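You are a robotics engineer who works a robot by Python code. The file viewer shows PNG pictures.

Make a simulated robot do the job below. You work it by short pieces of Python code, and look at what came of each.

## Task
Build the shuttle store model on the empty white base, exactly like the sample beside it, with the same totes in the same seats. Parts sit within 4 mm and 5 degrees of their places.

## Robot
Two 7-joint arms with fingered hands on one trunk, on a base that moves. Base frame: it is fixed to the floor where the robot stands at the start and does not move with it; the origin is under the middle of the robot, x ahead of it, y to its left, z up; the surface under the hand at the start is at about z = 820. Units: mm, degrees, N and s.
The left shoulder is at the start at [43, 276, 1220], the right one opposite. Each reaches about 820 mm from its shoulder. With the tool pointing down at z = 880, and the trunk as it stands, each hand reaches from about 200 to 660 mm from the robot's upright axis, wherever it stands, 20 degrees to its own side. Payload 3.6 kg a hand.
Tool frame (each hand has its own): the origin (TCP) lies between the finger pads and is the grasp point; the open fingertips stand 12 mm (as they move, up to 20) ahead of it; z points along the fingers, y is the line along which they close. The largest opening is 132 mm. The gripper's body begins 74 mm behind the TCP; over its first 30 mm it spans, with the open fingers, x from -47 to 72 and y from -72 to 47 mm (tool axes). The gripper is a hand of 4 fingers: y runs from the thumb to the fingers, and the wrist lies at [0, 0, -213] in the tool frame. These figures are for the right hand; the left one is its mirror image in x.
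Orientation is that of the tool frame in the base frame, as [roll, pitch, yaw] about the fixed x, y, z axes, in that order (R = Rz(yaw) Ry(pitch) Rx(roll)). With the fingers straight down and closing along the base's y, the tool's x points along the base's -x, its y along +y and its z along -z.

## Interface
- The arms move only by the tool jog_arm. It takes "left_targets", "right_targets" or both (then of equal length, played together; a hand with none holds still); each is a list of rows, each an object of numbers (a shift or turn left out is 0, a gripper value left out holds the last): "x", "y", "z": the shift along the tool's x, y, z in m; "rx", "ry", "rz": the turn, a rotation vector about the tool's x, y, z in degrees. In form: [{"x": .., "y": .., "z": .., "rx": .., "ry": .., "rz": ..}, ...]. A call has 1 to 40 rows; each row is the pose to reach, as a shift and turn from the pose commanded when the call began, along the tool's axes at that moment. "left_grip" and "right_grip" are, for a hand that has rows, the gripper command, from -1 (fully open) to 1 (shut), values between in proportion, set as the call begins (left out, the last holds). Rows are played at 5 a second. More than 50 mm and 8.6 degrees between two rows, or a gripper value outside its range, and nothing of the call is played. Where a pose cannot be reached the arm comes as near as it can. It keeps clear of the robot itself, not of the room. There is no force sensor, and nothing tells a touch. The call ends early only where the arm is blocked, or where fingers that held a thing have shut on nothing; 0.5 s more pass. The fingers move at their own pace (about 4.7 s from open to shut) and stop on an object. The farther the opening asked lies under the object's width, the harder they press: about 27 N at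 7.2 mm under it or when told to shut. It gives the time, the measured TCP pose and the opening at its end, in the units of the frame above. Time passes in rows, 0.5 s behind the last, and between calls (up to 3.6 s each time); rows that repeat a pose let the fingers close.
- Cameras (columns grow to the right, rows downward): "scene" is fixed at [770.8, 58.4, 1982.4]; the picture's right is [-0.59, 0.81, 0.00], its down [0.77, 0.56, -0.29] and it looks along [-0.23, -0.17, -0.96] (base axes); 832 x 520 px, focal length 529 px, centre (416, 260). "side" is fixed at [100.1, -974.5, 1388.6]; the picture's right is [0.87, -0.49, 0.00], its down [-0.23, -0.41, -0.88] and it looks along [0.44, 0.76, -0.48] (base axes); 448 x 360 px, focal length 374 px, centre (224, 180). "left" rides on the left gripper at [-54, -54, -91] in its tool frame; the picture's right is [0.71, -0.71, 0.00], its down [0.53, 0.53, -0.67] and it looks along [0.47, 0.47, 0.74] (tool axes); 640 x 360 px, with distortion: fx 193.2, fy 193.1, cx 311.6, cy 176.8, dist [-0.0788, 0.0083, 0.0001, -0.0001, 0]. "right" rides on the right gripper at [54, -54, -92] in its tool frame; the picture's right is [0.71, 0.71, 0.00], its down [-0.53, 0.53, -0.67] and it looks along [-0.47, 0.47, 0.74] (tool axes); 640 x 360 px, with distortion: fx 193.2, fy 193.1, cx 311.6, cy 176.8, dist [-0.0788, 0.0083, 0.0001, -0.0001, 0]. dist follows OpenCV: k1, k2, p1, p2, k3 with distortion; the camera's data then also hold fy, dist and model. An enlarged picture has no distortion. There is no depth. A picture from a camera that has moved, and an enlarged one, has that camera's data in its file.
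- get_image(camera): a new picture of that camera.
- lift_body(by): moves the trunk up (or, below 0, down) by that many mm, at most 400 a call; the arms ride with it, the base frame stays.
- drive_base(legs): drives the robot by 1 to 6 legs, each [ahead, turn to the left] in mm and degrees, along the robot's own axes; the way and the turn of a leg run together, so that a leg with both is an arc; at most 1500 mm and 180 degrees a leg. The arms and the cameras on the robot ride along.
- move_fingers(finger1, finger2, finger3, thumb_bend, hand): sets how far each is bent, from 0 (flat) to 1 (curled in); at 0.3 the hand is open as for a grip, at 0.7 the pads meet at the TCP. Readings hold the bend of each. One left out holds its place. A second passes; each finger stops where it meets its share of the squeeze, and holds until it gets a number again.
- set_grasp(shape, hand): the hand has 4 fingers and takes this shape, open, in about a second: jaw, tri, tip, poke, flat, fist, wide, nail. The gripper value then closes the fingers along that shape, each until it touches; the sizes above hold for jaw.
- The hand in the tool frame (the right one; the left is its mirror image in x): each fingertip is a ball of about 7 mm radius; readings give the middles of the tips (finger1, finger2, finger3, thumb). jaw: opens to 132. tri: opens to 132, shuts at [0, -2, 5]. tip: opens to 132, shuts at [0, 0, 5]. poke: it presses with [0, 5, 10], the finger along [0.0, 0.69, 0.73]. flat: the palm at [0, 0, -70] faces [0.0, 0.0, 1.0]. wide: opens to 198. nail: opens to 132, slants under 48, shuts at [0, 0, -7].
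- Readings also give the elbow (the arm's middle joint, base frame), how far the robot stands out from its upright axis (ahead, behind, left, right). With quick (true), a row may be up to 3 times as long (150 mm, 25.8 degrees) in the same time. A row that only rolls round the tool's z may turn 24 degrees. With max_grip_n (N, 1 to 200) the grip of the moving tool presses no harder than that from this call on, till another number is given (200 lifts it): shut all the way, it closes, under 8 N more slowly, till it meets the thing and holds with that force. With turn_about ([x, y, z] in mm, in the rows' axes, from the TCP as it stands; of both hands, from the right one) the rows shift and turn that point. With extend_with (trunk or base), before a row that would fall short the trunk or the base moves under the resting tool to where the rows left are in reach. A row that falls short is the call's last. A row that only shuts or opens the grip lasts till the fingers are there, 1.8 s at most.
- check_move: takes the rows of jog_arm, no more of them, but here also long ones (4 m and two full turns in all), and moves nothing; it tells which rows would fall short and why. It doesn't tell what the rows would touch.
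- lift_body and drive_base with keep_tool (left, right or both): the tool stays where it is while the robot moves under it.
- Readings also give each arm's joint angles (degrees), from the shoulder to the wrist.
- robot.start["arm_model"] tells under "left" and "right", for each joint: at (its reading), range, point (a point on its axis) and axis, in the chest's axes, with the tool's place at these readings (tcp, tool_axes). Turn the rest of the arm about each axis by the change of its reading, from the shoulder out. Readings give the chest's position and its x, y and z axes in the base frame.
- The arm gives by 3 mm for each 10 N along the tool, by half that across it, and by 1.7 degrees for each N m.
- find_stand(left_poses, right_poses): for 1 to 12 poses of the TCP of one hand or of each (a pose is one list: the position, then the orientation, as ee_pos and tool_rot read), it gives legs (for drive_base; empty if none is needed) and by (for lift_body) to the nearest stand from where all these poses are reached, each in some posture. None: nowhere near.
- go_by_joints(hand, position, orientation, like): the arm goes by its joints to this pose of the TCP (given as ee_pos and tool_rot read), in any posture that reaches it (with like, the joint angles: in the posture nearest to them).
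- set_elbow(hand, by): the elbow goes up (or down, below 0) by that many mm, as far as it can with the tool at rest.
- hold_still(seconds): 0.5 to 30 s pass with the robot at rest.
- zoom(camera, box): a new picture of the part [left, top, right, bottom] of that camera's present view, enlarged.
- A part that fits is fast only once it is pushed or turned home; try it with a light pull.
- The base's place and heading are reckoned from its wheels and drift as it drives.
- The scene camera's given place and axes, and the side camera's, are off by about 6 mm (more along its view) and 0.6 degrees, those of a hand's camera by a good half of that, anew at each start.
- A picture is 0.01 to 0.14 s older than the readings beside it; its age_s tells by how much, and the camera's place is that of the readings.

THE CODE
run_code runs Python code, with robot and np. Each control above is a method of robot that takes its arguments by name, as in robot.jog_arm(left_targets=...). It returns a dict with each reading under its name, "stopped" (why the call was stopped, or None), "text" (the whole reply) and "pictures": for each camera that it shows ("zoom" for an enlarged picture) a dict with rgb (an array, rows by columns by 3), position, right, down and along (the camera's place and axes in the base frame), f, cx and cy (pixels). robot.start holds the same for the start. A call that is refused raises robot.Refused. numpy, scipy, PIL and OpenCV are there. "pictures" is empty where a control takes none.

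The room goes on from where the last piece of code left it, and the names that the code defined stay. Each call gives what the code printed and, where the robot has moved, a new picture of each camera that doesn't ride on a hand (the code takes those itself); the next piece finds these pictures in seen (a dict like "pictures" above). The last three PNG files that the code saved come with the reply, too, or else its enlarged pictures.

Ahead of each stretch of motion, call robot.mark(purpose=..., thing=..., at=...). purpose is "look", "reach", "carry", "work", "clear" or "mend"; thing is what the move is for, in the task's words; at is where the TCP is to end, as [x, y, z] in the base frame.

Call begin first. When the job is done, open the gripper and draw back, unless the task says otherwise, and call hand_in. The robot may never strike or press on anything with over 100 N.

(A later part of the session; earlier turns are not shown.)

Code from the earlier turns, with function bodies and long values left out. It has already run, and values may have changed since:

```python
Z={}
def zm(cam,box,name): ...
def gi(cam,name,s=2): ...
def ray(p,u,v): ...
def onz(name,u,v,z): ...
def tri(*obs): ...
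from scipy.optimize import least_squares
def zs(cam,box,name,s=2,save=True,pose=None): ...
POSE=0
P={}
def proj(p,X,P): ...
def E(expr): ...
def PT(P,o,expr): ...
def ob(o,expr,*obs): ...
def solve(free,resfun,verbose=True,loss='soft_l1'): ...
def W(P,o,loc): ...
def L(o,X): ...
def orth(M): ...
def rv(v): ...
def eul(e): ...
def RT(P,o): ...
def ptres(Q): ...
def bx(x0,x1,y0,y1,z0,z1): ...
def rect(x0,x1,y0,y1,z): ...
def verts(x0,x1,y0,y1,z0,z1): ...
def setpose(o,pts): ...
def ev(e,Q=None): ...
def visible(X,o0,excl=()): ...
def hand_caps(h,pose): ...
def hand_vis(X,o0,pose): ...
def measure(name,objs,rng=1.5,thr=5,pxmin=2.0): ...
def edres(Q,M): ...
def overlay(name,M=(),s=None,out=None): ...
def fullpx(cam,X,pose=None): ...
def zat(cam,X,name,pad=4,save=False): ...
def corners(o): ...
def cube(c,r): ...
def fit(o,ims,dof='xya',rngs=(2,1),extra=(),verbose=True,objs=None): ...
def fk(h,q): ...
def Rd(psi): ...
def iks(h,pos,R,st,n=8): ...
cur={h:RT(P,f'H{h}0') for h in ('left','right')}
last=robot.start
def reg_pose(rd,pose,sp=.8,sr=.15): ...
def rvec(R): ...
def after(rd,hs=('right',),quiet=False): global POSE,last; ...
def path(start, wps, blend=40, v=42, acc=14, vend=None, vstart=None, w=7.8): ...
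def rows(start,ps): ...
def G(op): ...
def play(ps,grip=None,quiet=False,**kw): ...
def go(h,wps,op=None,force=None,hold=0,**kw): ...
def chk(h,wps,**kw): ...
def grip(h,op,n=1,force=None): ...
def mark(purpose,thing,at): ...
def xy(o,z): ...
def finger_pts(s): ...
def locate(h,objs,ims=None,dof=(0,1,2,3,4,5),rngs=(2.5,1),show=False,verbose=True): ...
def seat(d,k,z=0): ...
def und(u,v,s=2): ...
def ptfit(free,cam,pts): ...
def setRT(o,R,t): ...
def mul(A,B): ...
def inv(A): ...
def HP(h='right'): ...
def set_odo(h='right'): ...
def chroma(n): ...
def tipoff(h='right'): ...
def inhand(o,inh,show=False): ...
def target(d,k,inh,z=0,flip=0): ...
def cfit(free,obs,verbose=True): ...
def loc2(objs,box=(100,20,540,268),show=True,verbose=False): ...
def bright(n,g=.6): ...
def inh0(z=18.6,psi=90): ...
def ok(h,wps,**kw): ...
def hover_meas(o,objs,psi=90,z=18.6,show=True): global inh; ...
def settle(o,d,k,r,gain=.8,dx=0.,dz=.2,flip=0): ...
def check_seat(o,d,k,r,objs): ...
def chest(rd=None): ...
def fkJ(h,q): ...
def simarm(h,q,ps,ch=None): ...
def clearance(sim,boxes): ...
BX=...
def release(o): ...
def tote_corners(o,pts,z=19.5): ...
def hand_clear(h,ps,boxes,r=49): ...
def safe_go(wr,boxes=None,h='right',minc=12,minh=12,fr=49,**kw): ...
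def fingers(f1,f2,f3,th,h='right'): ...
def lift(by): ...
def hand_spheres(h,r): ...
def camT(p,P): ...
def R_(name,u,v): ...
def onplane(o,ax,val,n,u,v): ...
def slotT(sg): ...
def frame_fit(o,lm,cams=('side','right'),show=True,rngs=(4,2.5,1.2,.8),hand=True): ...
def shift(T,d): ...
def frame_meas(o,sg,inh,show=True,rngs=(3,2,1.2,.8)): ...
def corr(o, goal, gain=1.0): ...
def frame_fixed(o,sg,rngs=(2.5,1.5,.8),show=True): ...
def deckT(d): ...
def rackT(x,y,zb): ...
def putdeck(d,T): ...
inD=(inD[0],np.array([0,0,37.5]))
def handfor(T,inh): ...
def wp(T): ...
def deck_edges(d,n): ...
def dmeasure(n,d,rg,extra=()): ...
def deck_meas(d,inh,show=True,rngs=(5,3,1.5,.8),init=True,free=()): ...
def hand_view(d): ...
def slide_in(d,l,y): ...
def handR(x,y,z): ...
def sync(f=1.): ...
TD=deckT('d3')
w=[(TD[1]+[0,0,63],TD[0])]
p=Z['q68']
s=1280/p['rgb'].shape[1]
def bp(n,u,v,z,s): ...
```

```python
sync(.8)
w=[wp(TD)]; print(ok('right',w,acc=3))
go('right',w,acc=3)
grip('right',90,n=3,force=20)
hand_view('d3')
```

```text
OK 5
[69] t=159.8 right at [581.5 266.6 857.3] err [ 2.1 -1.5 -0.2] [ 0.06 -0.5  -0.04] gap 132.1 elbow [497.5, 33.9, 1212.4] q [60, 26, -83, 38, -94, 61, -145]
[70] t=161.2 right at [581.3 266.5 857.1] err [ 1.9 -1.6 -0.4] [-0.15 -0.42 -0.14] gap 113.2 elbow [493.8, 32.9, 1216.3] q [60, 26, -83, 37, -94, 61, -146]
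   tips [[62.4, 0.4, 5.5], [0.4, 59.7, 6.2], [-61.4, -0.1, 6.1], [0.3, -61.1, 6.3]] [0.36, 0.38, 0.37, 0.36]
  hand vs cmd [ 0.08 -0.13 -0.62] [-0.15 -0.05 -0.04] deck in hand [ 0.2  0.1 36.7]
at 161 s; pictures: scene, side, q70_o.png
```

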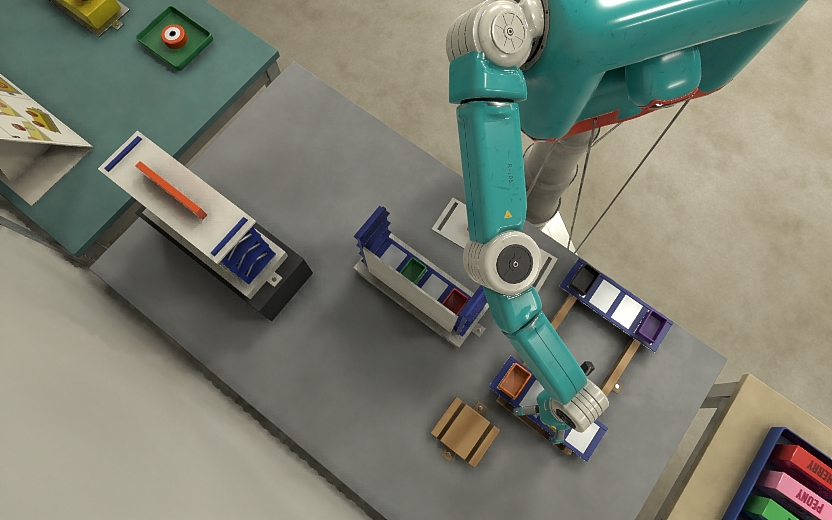

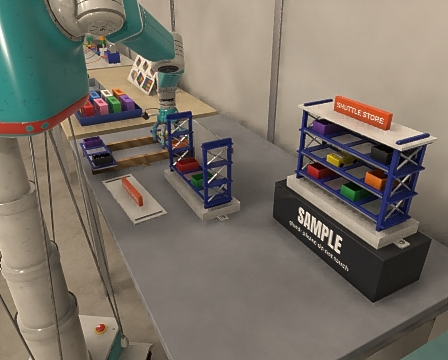

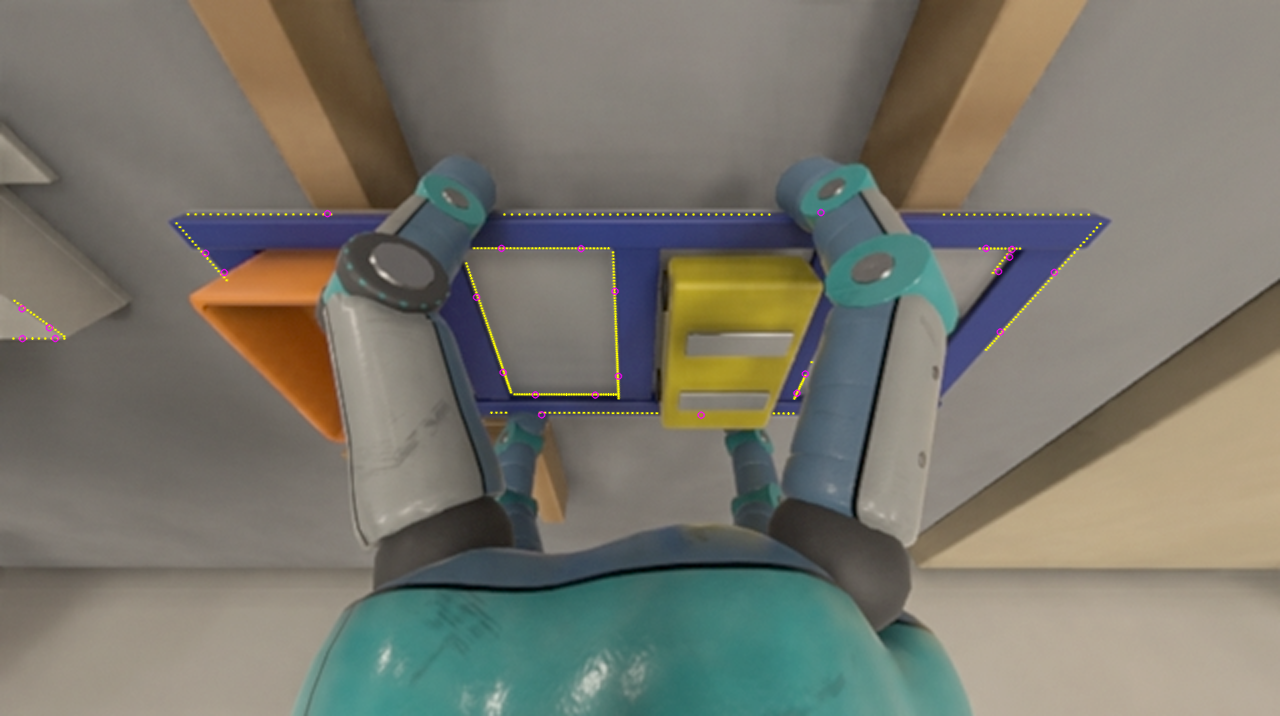

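```python
inD=(inD[0],np.array([0.1,0.1,37.0]))
def cornerT(cx,cy,zb,yaw):
    # deck pose whose rear left corner is at (cx,cy) of the rack
    R0,t0=rackT(0,0,zb); Rz=rv(np.array([0,0,yaw],float)); c=np.array([cx,cy,0.])-Rz@[40,119.9,0]
    return (R0@Rz,t0+R0@c)
l=P['l2']
mark('carry','middle deck with shuttle and orange tote',handfor(rackT(-21,0,l),inD)[1])
lift(50)
print(last['right_fingertips'])
T1=handfor(cornerT(-47,117.6,l+6,-3.5),inD)
w=[wp(handfor(rackT(-114,325,l+3),inD)),(handfor(rackT(-116,0,l+6),inD)[1],T1[0]),wp(T1)]
ps=path(cur['right'],w,blend=[75,25],v=34,acc=7,vend=4)
# clearance of the carried deck to frames
def deck_clear(ps,inh):
    best=1e9
    pts=np.array([[x,y,33] for x in (-40,40) for y in np.linspace(-120,120,25)]+[[x,y,33] for x in np.linspace(-40,40,9) for y in (-120,120)])
    for a,b in zip([cur['right']]+ps,ps):
        for u in (.25,.5,.75,1):
            R,t=mul((b[0],a[1]+(b[1]-a[1])*u),inh); X=(pts@R.T+t-RT(P,'base')[1])@RT(P,'base')[0]
            d=np.linalg.norm(X-np.clip(X,[-43,-138,0],[44,138,220]),axis=1).min(); best=min(best,d)
        print(round(d),end=' ')
    return best
print(deck_clear(ps,inD), ok('right',w,blend=[75,25],v=34,acc=7,vend=4))
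```

```text
[71] t=162.4 right at [581.1 267.1 906.9] err [ 1.7 -1.  -0.6] [-0.02 -0.57 -0.14] gap 113.2 elbow [496.7, 35.2, 1267.7] q [61, 26, -85, 38, -92, 60, -145]
   chest 1340.6 [35.8, -21.5, 1392.4] [-669.0, 7.0]
[[62.4, 0.4, 5.5], [0.4, 59.7, 6.2], [-60.2, -0.2, 6.0], [0.3, -61.1, 6.3]]
101 99 95 90 83 73 55 39 36 36 36 35 34 33 31 30 28 24 15 9 6 6.476929935194008 OK 21
at 162 s; pictures: scene, side
```

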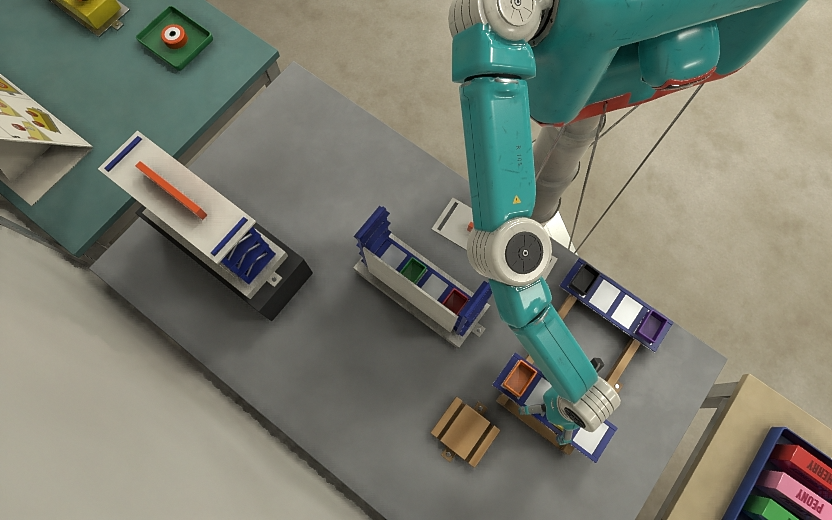

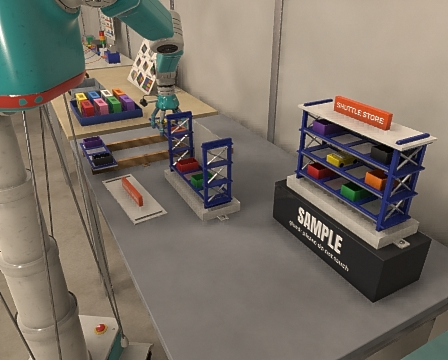

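```python
frame_fixed('fA',-1,show=False);frame_fixed('fB',1,show=False)
T1=handfor(cornerT(-48.5,117.6,l+6,-3.5),inD)
w=[wp(handfor(rackT(-114,325,l+3),inD)),(handfor(rackT(-116,0,l+6),inD)[1],T1[0]),wp(T1)]
safe_go(w,blend=[75,25],v=34,acc=7,vend=4,fr=62,minh=8)
def dcorners(d):
    R0,t0=rackT(0,0,30)
    for nm,c in (('B',[40,119.9,30]),('A',[40,-119.9,30]),('Bf',[-40,119.9,30]),('Af',[-40,-119.9,30])): print('   ',nm,((W(P,d,c)-t0)@R0).round(2),end='')
    print()
def gapat(z):
    R0,t0=rackT(0,0,30)
    for o,sg in (('fB',1),('fA',-1)):
        print('   ',o,'inner face front/rear',[round(float(((W(P,o,[x,-sg*4,z])-t0)@R0)[1]),2) for x in (-40,30)],end='')
    print()
deck_meas('d3',inD); dcorners('d3'); gapat(l+9)
```

```text
fA_x=517.20(0.09) fA_y=-214.81(0.12) fA_z=820.24(0.05) fA_r=-0.36(0.04) fA_p=0.13(0.04) fA_a=-1.52(0.07)
  n 63 rms 1.11 med 0.57
  vs slot [0.15 0.06 0.02] [-0.36  0.13 -0.08]
fB_x=522.70(0.13) fB_y=35.15(0.17) fB_z=820.36(0.06) fB_r=0.47(0.05) fB_p=0.11(0.05) fB_a=-1.68(0.10)
  n 39 rms 0.76 med 0.4
  vs slot [-0.66  0.1   0.14] [ 0.47  0.11 -0.24]
  check OK 21 (78, 'fB', 11, [580.0, -109.0, 1302.0]) (np.float64(17.3), 'fB', 13, 11)
[72] t=167.2 right at [426.8 -88.9 928.4] err [ 2.3 -1.6 -1.3] [ 0.05 -0.22  0.03] gap 113.1 elbow [584.2, -230.8, 1334.9] q [42, 76, -106, 132, -150, 53, -78]
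  deck in rack [-96.12   0.91 100.93] [ 0.71 -0.33 -3.21] n 32 med 0.81
    B [-49.48 118.37 102.65]    A [ -62.89 -121.04   99.63]    Bf [-129.35  122.85  102.22]    Af [-142.77 -116.56   99.2 ]
    fB inner face front/rear [120.38, 120.09]    fA inner face front/rear [-120.22, -120.31]
at 167 s; pictures: scene, side, d3side-1_72_o.png, d3scene1_72_o.png
```

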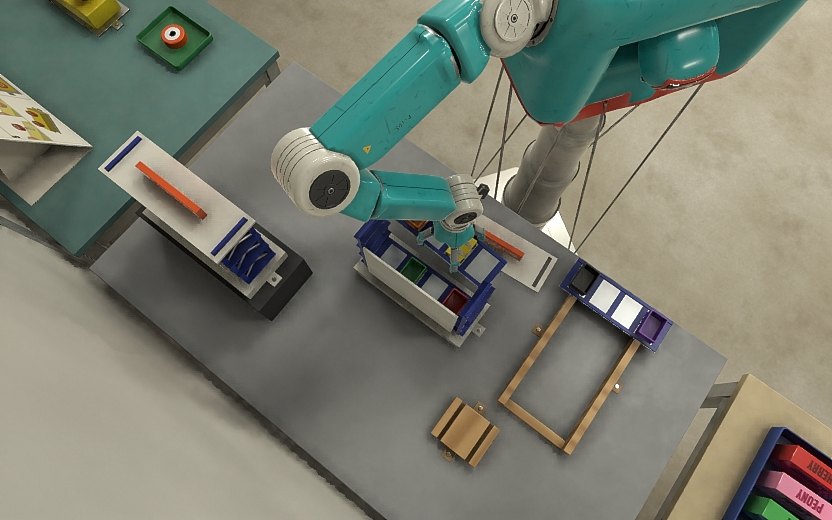

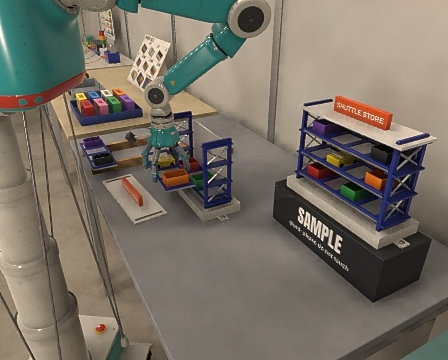

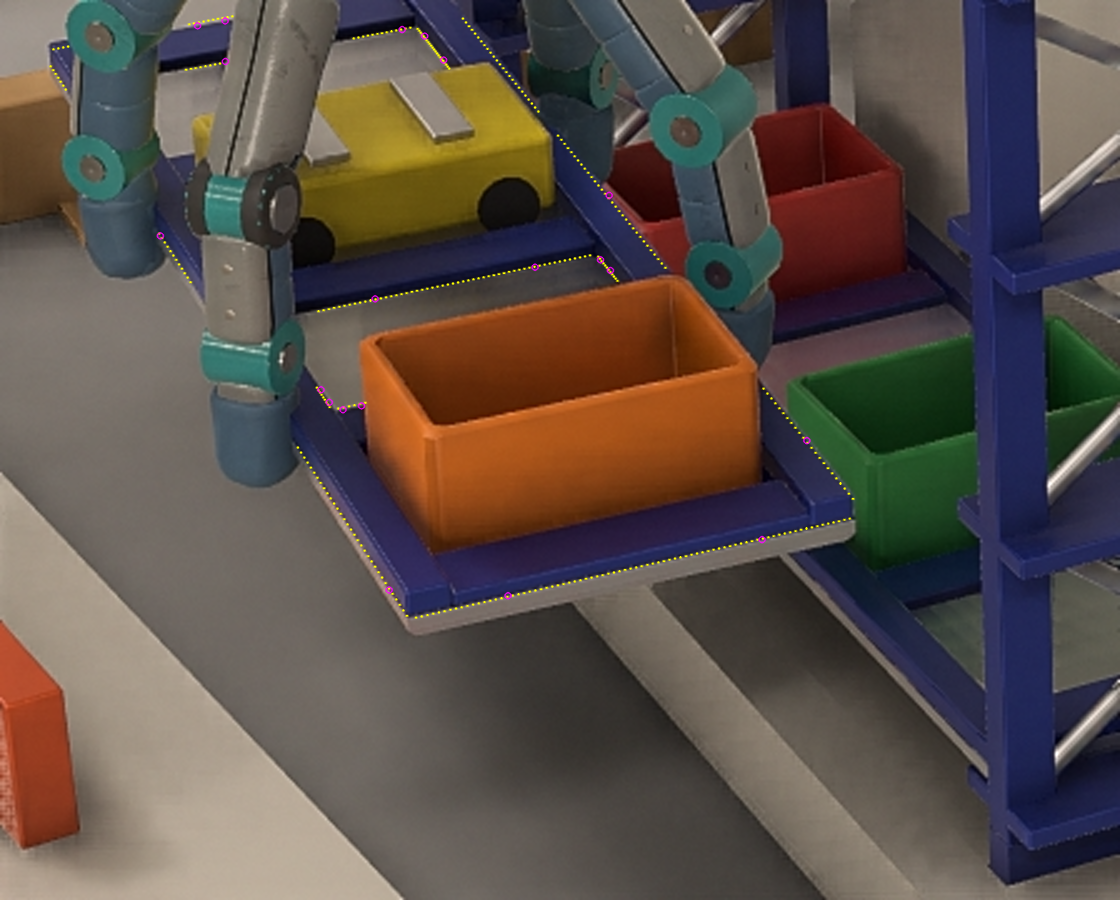

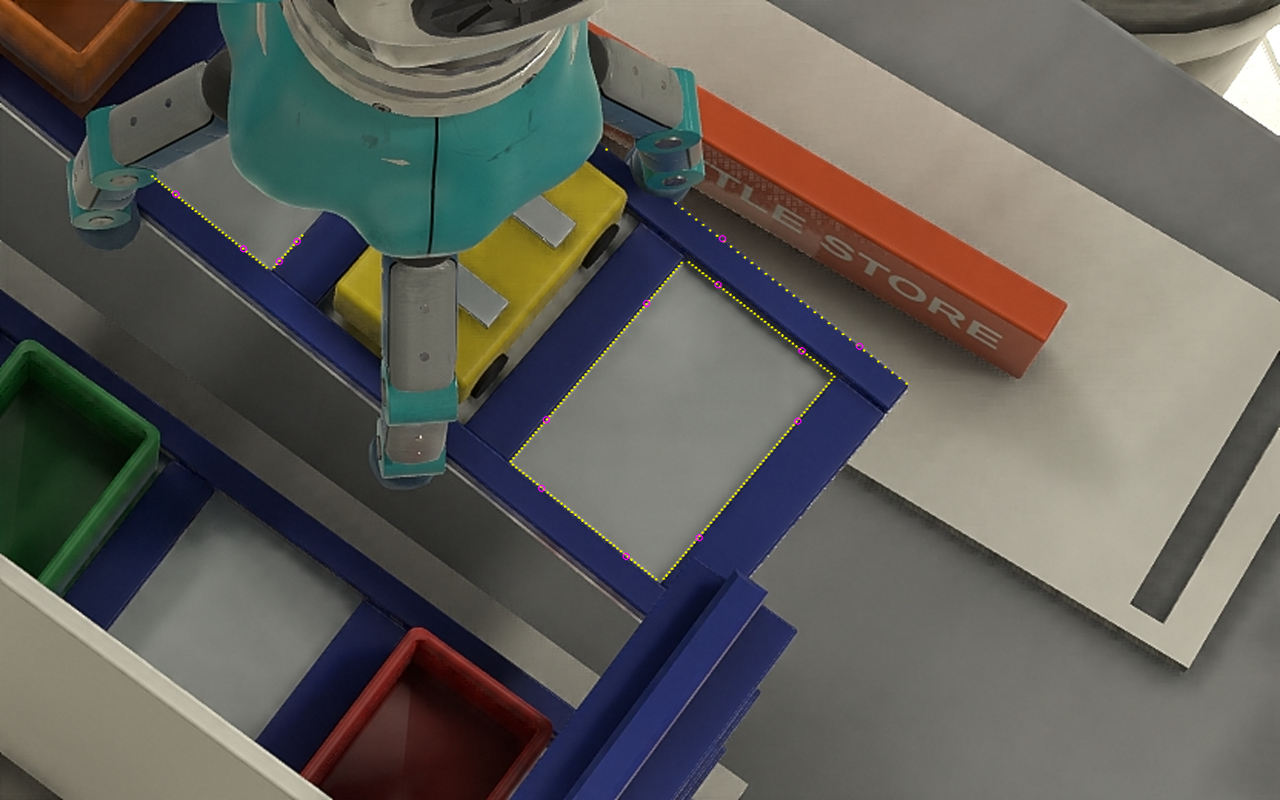

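```python
D1=cornerT(-44,117.7,l+5.5,-3.3);D2=cornerT(-36,117.9,l+5.5,-3.3);D3=cornerT(-33,121.9,l+5.5,-3.0)
w=[wp(corr('d3',D)) for D in (D1,D2,D3)]
safe_go(w,blend=[2,1],v=5,acc=2,vend=1,fr=62,minh=8)
putdeck('d3',D3); deck_meas('d3',inD,init=False,rngs=(4,2.5,1.5,.8),show=False); dcorners('d3')
frame_fixed('fA',-1,show=False);frame_fixed('fB',1,show=False); gapat(l+9)
zat('side',cube(W(P,'d3',[40,-120,33]),15),'cA',save=True); zat('side',cube(W(P,'d3',[40,120,33]),15),'cB',save=True); zat('right',cube(W(P,'d3',[40,120,33]),25),'hB',save=True)
```

```text
check OK 8 (103, 'fB', 7, [588.0, -230.0, 1346.0]) (np.float64(52.6), 'fA', 3, 15)
[73] t=169.2 right at [441.8 -84.8 929. ] err [ 0.2 -0.6 -1.7] [-0.01 -0.31  0.02] gap 113.1 elbow [586.1, -219.8, 1344.8] q [45, 77, -107, 130, -146, 50, -81]
  deck in rack [-80.49   4.54 101.73] [-0.19 -0.25 -3.3 ] n 32 med 0.96
    B [-33.65 121.94 101.52]    A [ -47.45 -117.46  102.29]    Bf [-113.52  126.55  101.16]    Af [-127.32 -112.86  101.94]
fA_x=517.20(0.10) fA_y=-214.75(0.12) fA_z=820.25(0.05) fA_r=-0.43(0.04) fA_p=0.18(0.04) fA_a=-1.50(0.08)
  n 60 rms 1.15 med 0.6
  vs slot [0.14 0.11 0.03] [-0.43  0.18 -0.05]
fB_x=522.60(0.25) fB_y=34.68(0.20) fB_z=820.60(0.08) fB_r=-0.49(0.05) fB_p=0.27(0.09) fB_a=-1.10(0.16)
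  n 26 rms 1.36 med 0.74
  vs slot [-0.74 -0.37  0.38] [-0.49  0.27  0.35]
    fB inner face front/rear [121.28, 121.71]    fA inner face front/rear [-120.05, -120.12]
at 169 s; pictures: scene, side, cA.png, cB.png, hB.png
```

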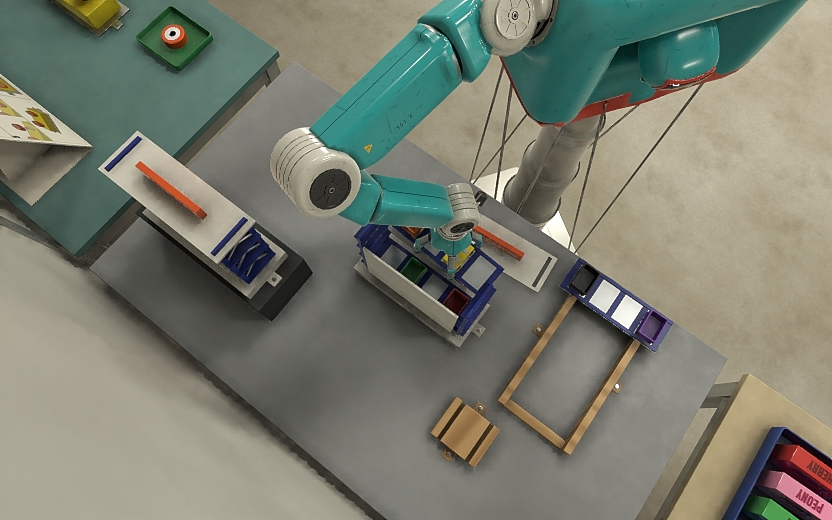

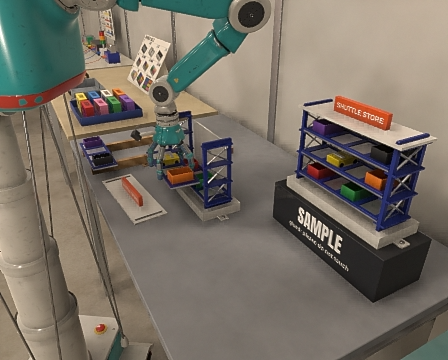

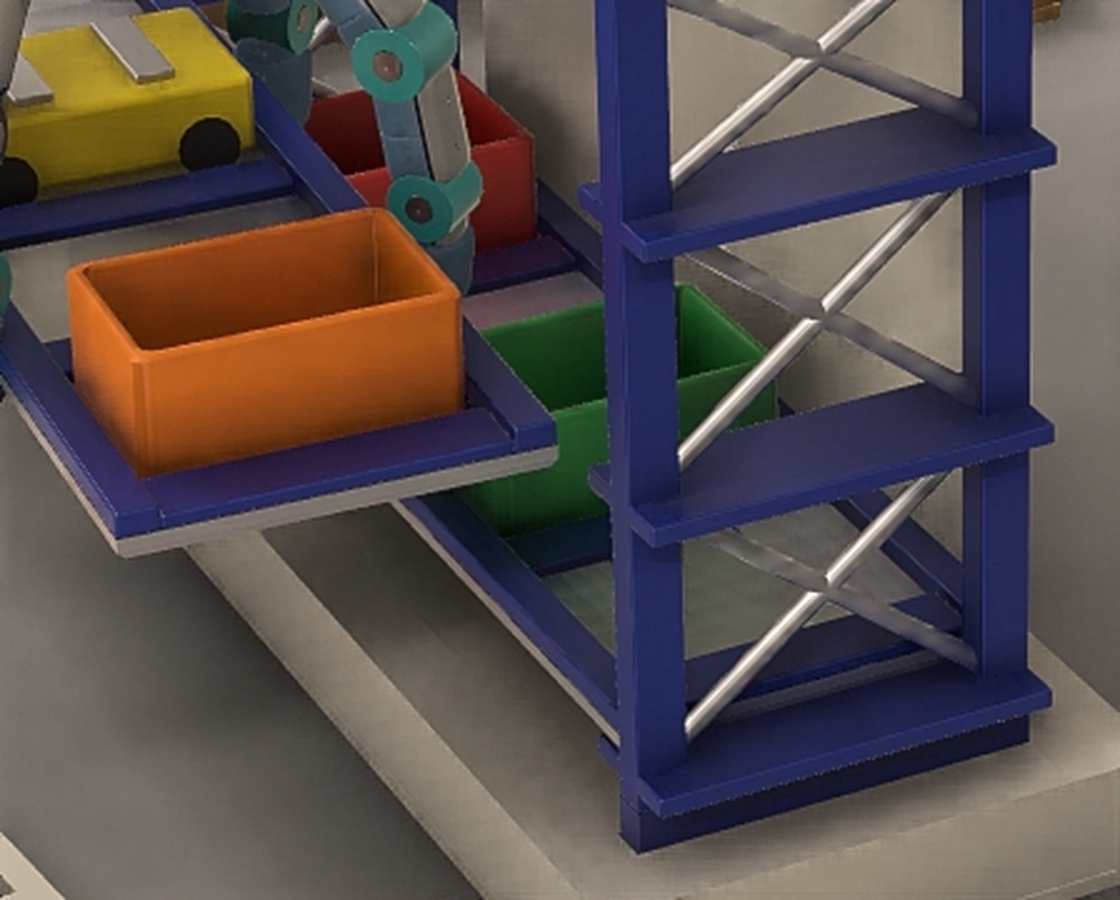

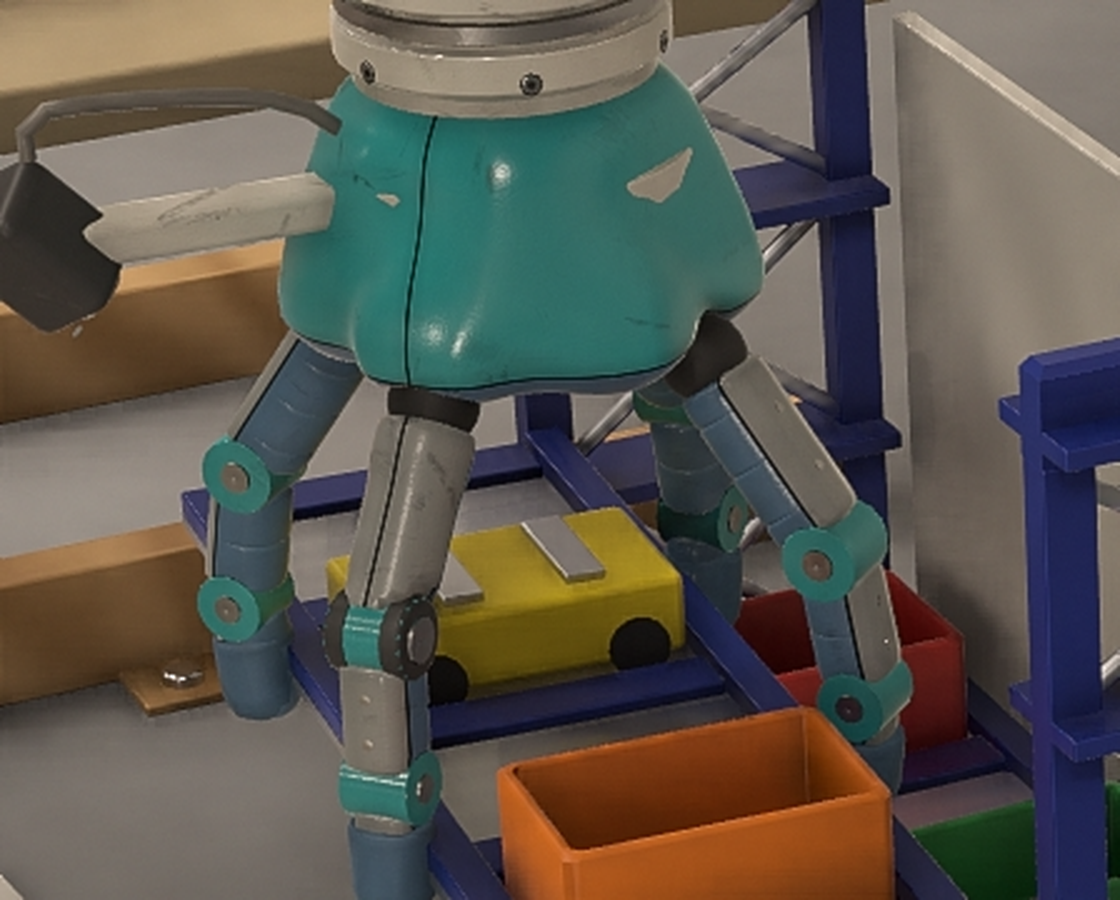

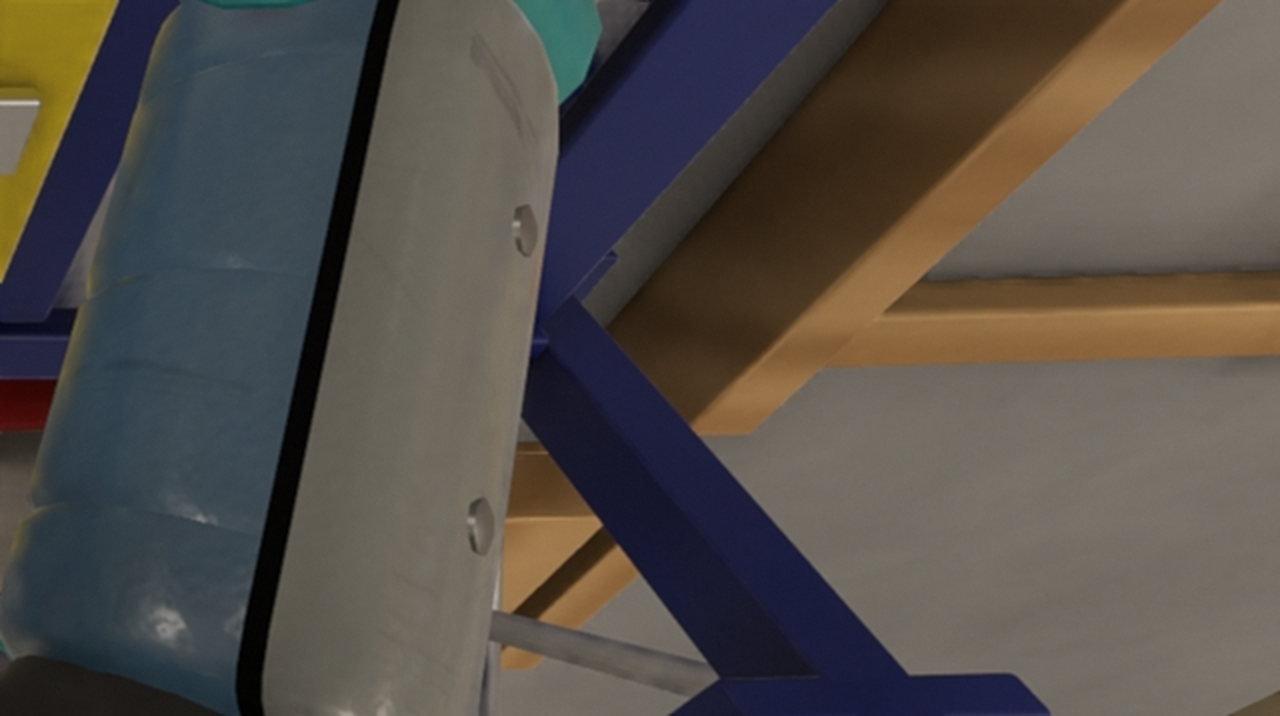

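```python
D3=rackT(-74.5,1.8,l+5)
safe_go([wp(corr('d3',D3))],v=4,acc=1.5,vend=1.5,fr=62,minh=8,w=1.2)
putdeck('d3',D3); deck_meas('d3',inD,init=False,rngs=(4,2.5,1.5,.8),show=False); dcorners('d3')
frame_fixed('fA',-1,show=False);frame_fixed('fB',1,show=False); gapat(l+9)
_=zat('side',cube(W(P,'d3',[40,-120,33]),15),'cA',save=True)
```

```text
check OK 6 (105, 'fB', 0, [589.0, -227.0, 1347.0]) (np.float64(55.7), 'fB', 5, 11)
[74] t=170.9 right at [447.5 -88.4 928.2] err [-0.  -1.3 -2.2] [ 0.25 -0.14 -0.18] gap 113.2 elbow [585.1, -222.6, 1353.0] q [46, 78, -108, 129, -145, 48, -85]
  deck in rack [-74.23   2.1  101.37] [ 0.21  0.24 -0.02] n 32 med 0.74
    B [-34.17 121.98 101.64]    A [ -34.28 -117.82  100.76]    Bf [-114.17  122.01  101.98]    Af [-114.28 -117.78  101.1 ]
fA_x=517.23(0.11) fA_y=-214.74(0.13) fA_z=820.21(0.05) fA_r=-0.14(0.04) fA_p=0.17(0.04) fA_a=-1.58(0.08)
  n 59 rms 1.12 med 0.61
  vs slot [ 0.18  0.13 -0.01] [-0.14  0.17 -0.13]
fB_x=522.12(0.36) fB_y=34.18(0.30) fB_z=820.68(0.15) fB_r=-0.39(0.07) fB_p=0.44(0.12) fB_a=-0.63(0.37)
  n 22 rms 1.33 med 0.76
  vs slot [-1.2  -0.88  0.46] [-0.39  0.43  0.82]
    fB inner face front/rear [120.26, 121.26]    fA inner face front/rear [-120.5, -120.67]
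at 171 s; pictures: scene, side, cA.png
```

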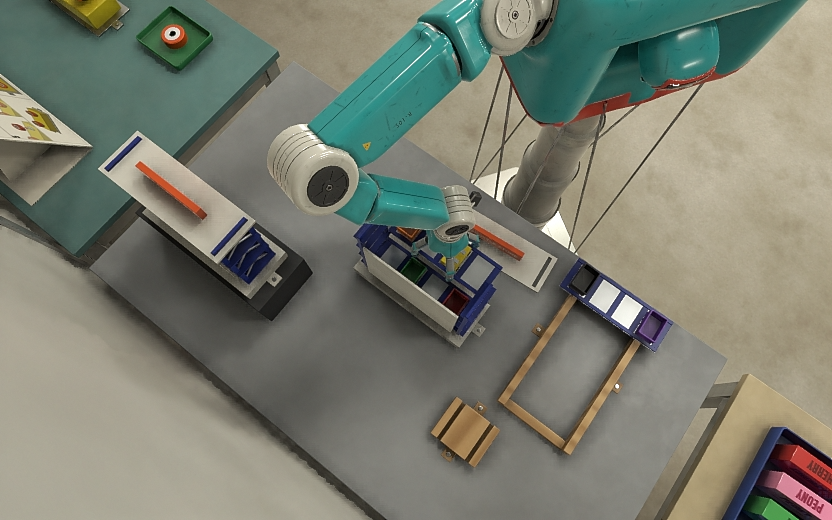

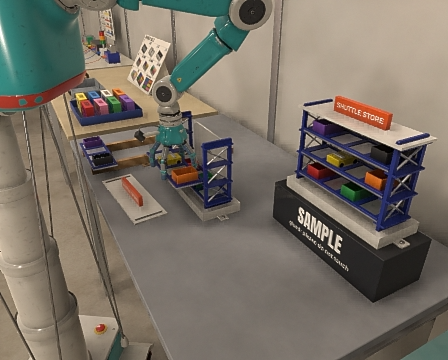

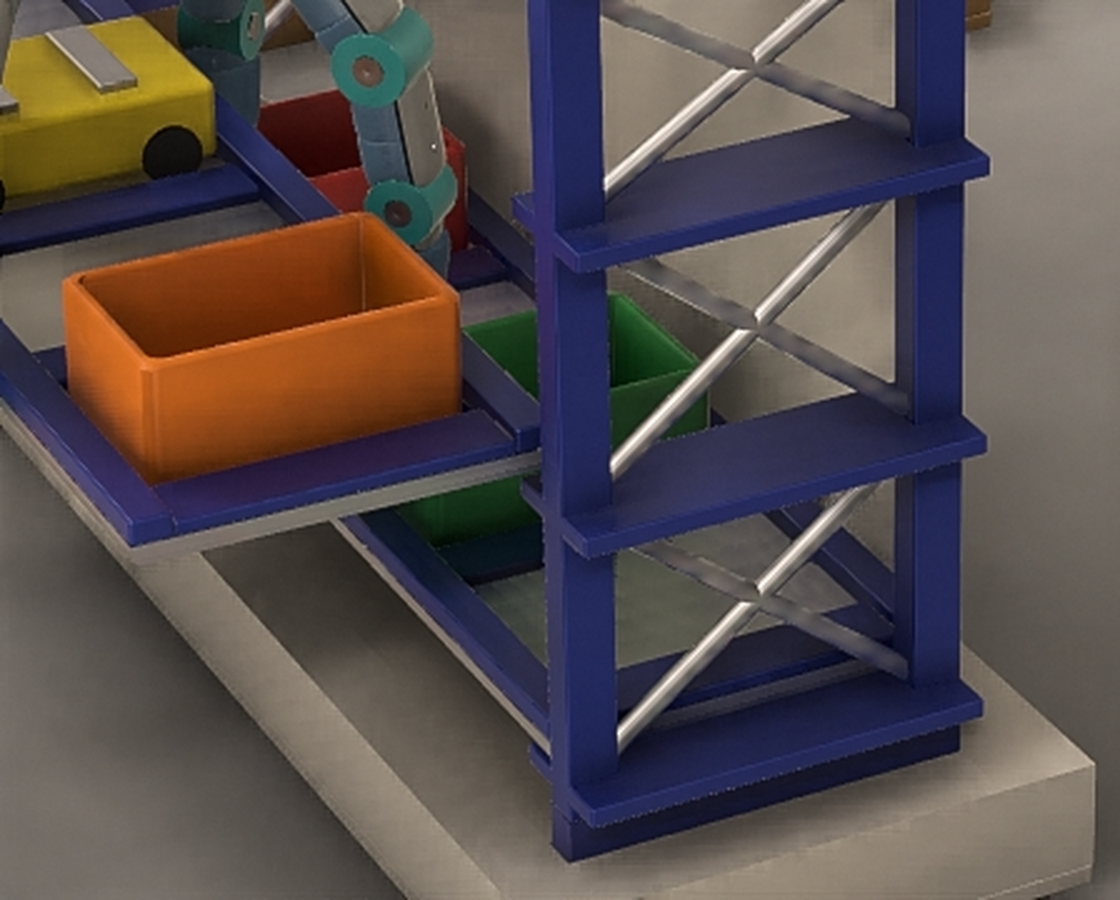

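```python
P.update(fB_x=522.72,fB_y=35.15,fB_z=820.33,fB_a=-1.6,fB_p=.08,fB_r=-.2)
D1=rackT(-64,0.1,l+4);D2=rackT(-21,0.1,l+3);D3=rackT(-21,0.1,l+.1)
safe_go([wp(corr('d3',D)) for D in (D1,D2,D3)],blend=[4,4],v=14,acc=4,fr=62,minh=3)
putdeck('d3',D3); deck_meas('d3',inD,init=False,rngs=(4,2.5,1.5,.8),show=True); dcorners('d3')
def frame_roll(o,show=False):
    n=f'fr{o}{POSE}'; n2=n+'c'
    zat('side',corners(o),n,pad=4); zat('scene',cube(W(P,o,[0,0,190]),[45,15,28]),n2,pad=4)
    for k in (n,n2): Z[k]['rgb']=(255*(Z[k]['rgb']/255.)**.75).astype('uint8')
    M=fit(o,[n,n2],dof='rp',rngs=(3,1.5,.8))
    if show: overlay(n,M);overlay(n2,M)
frame_roll('fA');frame_roll('fB'); gapat(l+4)
hand_view('d3')
```

```text
check OK 8 (94, 'wall', 7, [591.0, -233.0, 1372.0]) (np.float64(4.3), 'wall', 7, 15)
[75] t=173.1 right at [501.6 -91.  924.1] err [ 1.  -0.6 -1.5] [ 0.1  -0.25 -0.2 ] gap 113.1 elbow [587.9, -228.2, 1371.4] q [49, 81, -110, 121, -136, 40, -96]
  deck in rack [-20.88   0.11  96.93] [ 0.26 -0.7  -0.31] n 26 med 1.35
    B [ 19.76 119.78  97.97]    A [  18.46 -120.01   96.87]    Bf [-60.23 120.22  97.  ]    Af [ -61.53 -119.57   95.9 ]
fA_r=-0.09(0.03) fA_p=0.18(0.03)
  n 30 rms 1.26 med 0.49
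fB_r=-0.05(0.02) fB_p=0.14(0.02)
  n 25 rms 1.15 med 0.54
    fB inner face front/rear [121.28, 121.09]    fA inner face front/rear [-120.6, -120.76]
  hand vs cmd [-1.29  0.88 -2.52] [ 0.08 -0.25 -0.48] deck in hand [ 0.3  0.8 36. ]
at 173 s; pictures: scene, side, d3side-1_75_o.png, d3scene1_75_o.png, q75_o.png
```

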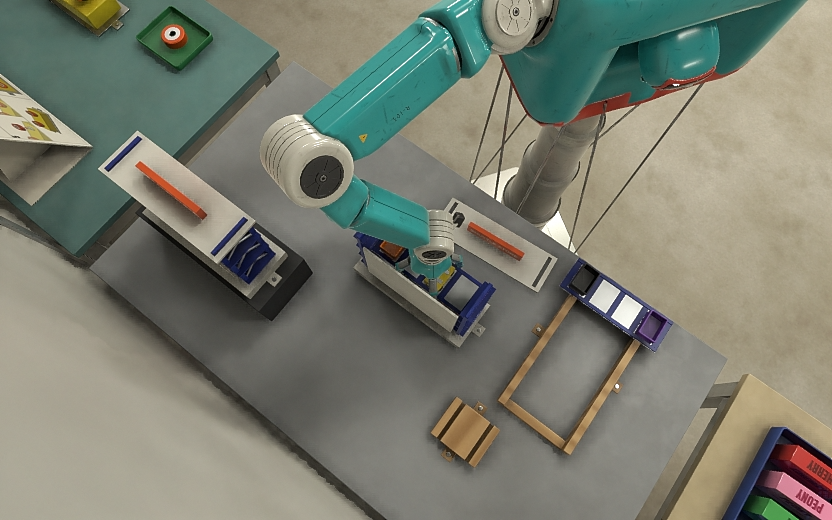

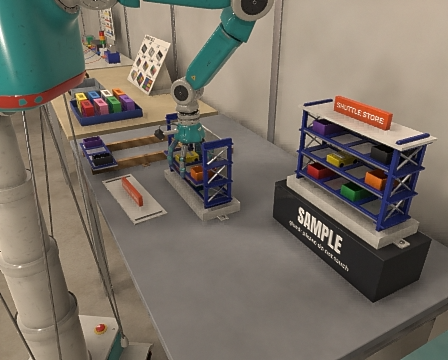

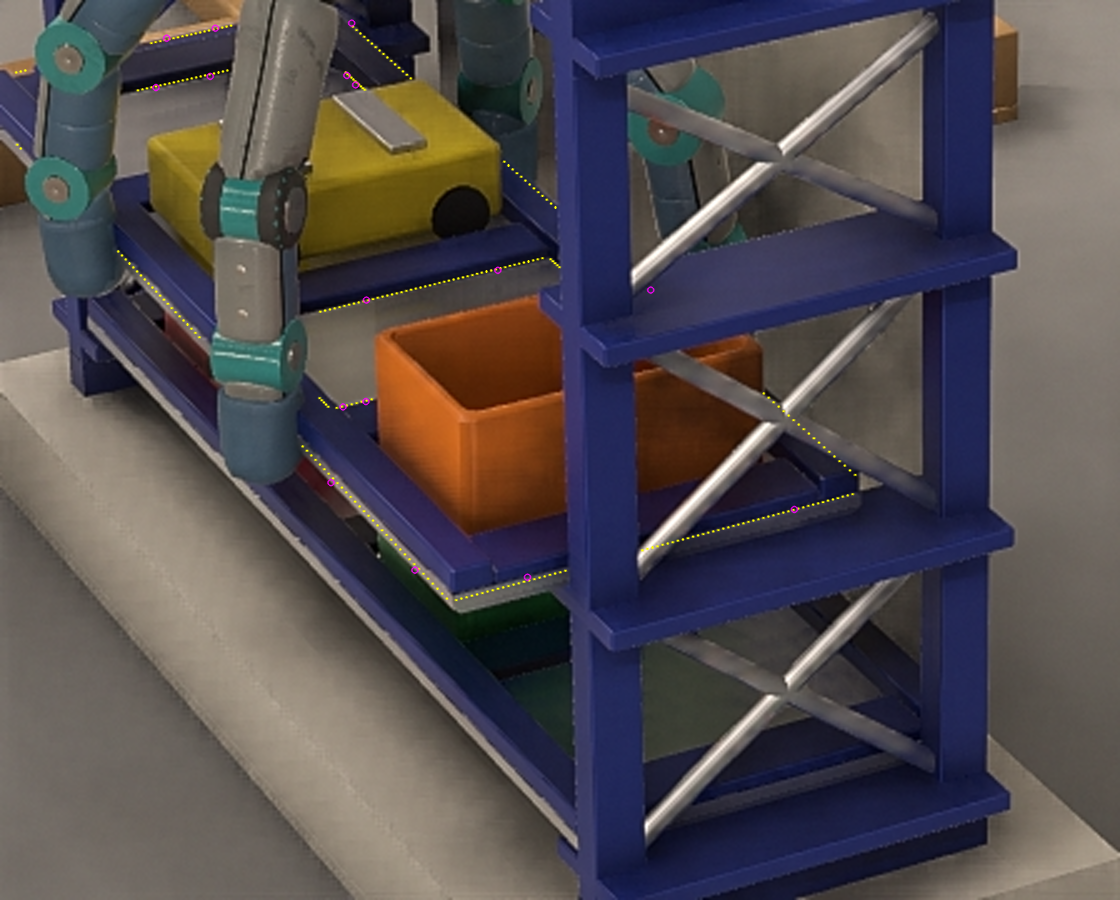

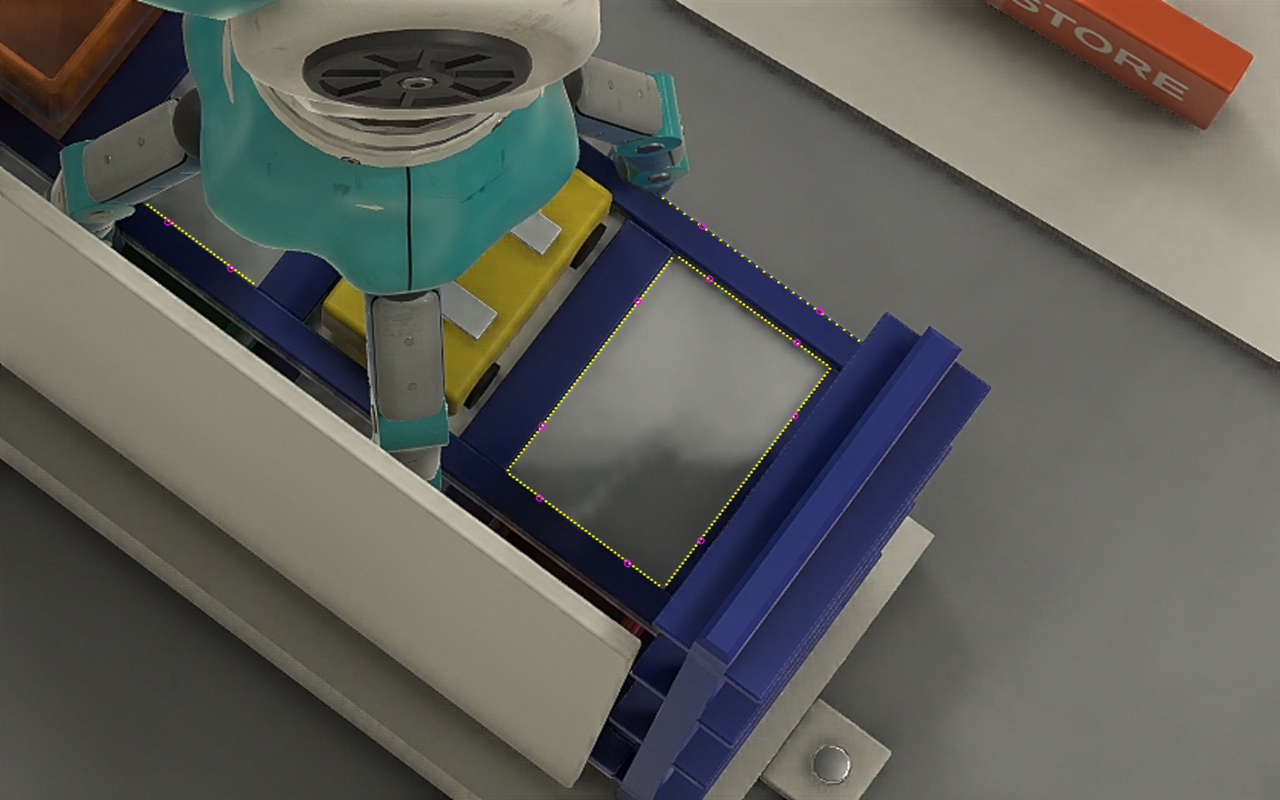

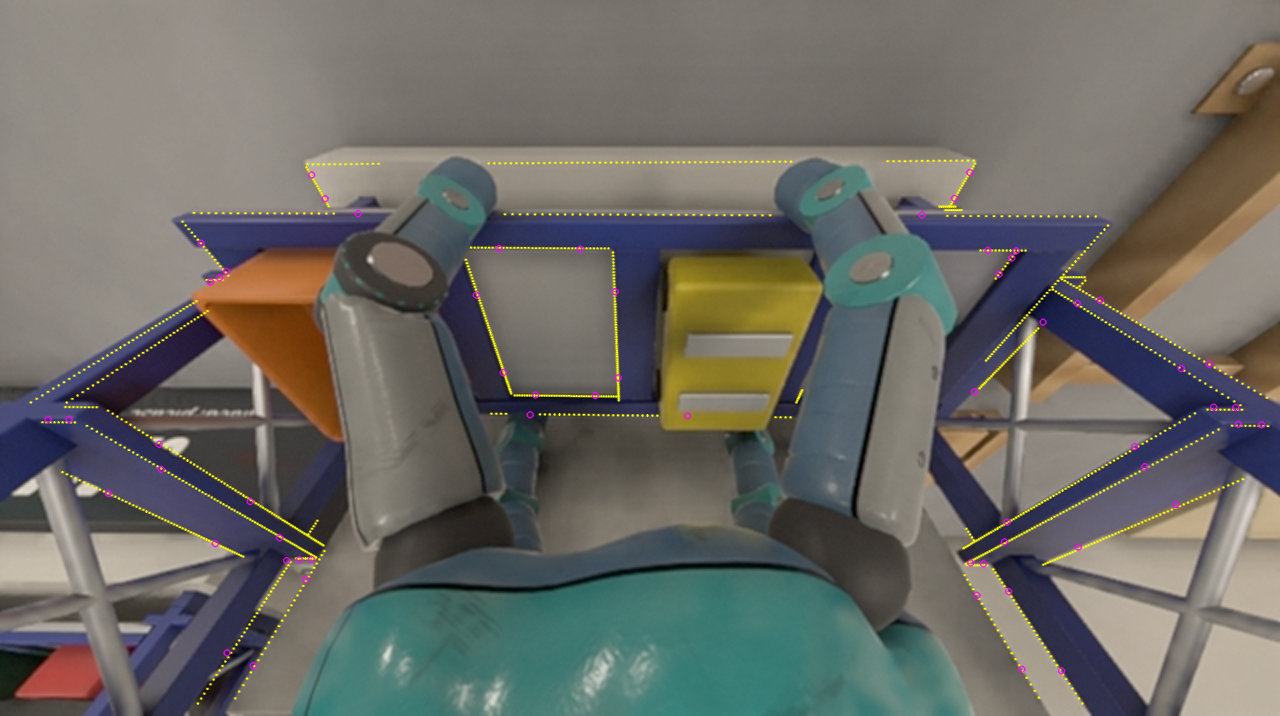

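```python
sync(.9)
x0=L('base',cur['right'][1])-[P['sX'],0,0]; print(x0)
w=[handR(x0[0],x0[1],l+51),handR(-123,0,l+49),handR(-123,0,l+7.5),handR(-96.6,0,l+7.5)]
kw=dict(blend=[14,12,2],v=24,acc=10,vend=2.2)
s=ok('right',w,**kw); print(s)
ps=path(cur['right'],w,**kw); print(np.array([(L('base',p[1])-[P['sX'],0,l])[[0,2]] for p in ps]).round(1).tolist())
print(hand_clear('right',ps,BX,71))
```

```text
[-20.71  -0.19 103.17]
OK 15
[[-20.7, 12.2], [-20.7, 27.7], [-26.5, 49.1], [-50.2, 50.4], [-73.5, 50.0], [-94.6, 49.6], [-113.5, 49.0], [-123.0, 37.4], [-123.0, 22.9], [-123.0, 10.5], [-115.2, 7.5], [-107.2, 7.5], [-101.5, 7.5], [-98.0, 7.5], [-96.6, 7.5]]
(np.float64(2.6), 'wall', 0, 11)
at 173 s; pictures: scene, side
```

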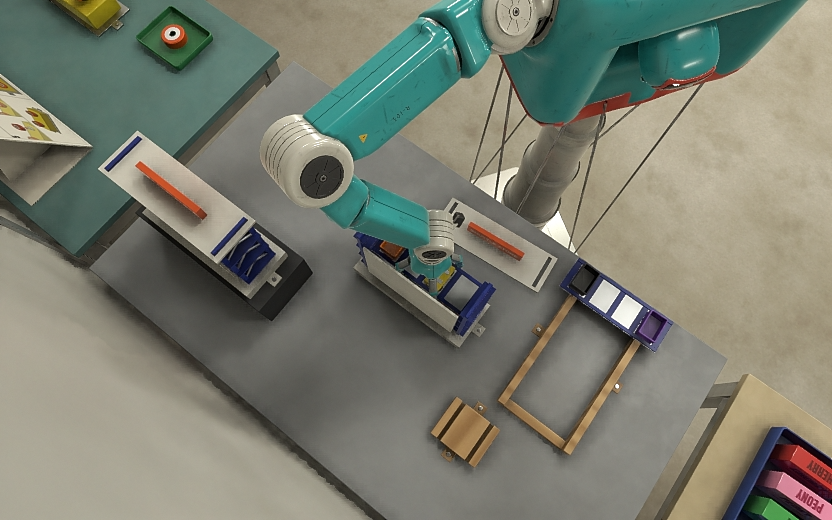

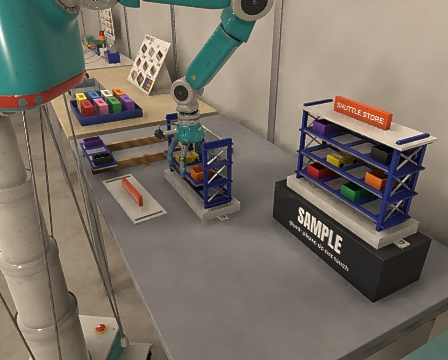

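```python
mark('clear','middle deck',handR(-123,0,l+49)[0])
grip('right',128)
mark('work','middle deck: push it home',handR(-96.6,0,l+7.5)[0])
w[-1]=handR(-104.5,0,l+7.5)
safe_go(w,fr=71,minh=2,**kw)
putdeck('d3',rackT(-7.5,0,l)); deck_meas('d3',inD,init=False,rngs=(4,2.5,1.5,.8),show=True); dcorners('d3')
frame_roll('fA');frame_roll('fB'); gapat(l+4)
```

```text
[76] t=174.2 right at [501.3 -90.7 923.8] err [ 1.8 -1.2  0.4] [-0.04  0.05  0.23] gap 127.8 elbow [586.0, -226.2, 1368.8] q [49, 81, -110, 121, -136, 41, -96]
   tips [[70.1, 0.1, 5.9], [0.0, 69.7, 5.8], [-70.4, -0.1, 6.9], [0.1, -71.1, 4.9]] [0.32, 0.32, 0.31, 0.32]
  check OK 15 (98, 'wall', 0, [590.0, -236.0, 1373.0]) (np.float64(2.6), 'wall', 0, 11)
[77] t=177.7 right at [418.7 -89.2 924. ] err [ 3.  -1.9 -0.2] [ 0.07 -0.07  0.33] gap 128.4 elbow [582.2, -218.7, 1332.0] q [43, 74, -108, 131, -152, 53, -79]
  deck in rack [-6.64  0.07 96.7 ] [ 0.03 -2.21  0.  ] n 30 med 1.19
    B [ 33.33 119.97  98.3 ]    A [  33.34 -119.83   98.18]    Bf [-46.62 119.97  95.22]    Af [ -46.6  -119.83   95.09]
fA_r=-0.26(0.01) fA_p=0.13(0.02)
  n 35 rms 1.53 med 0.66
fB_r=0.07(0.02) fB_p=0.19(0.02)
  n 21 rms 0.77 med 0.39
    fB inner face front/rear [121.08, 120.89]    fA inner face front/rear [-120.31, -120.47]
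at 178 s; pictures: scene, side, d3side-1_77_o.png, d3scene1_77_o.png
```

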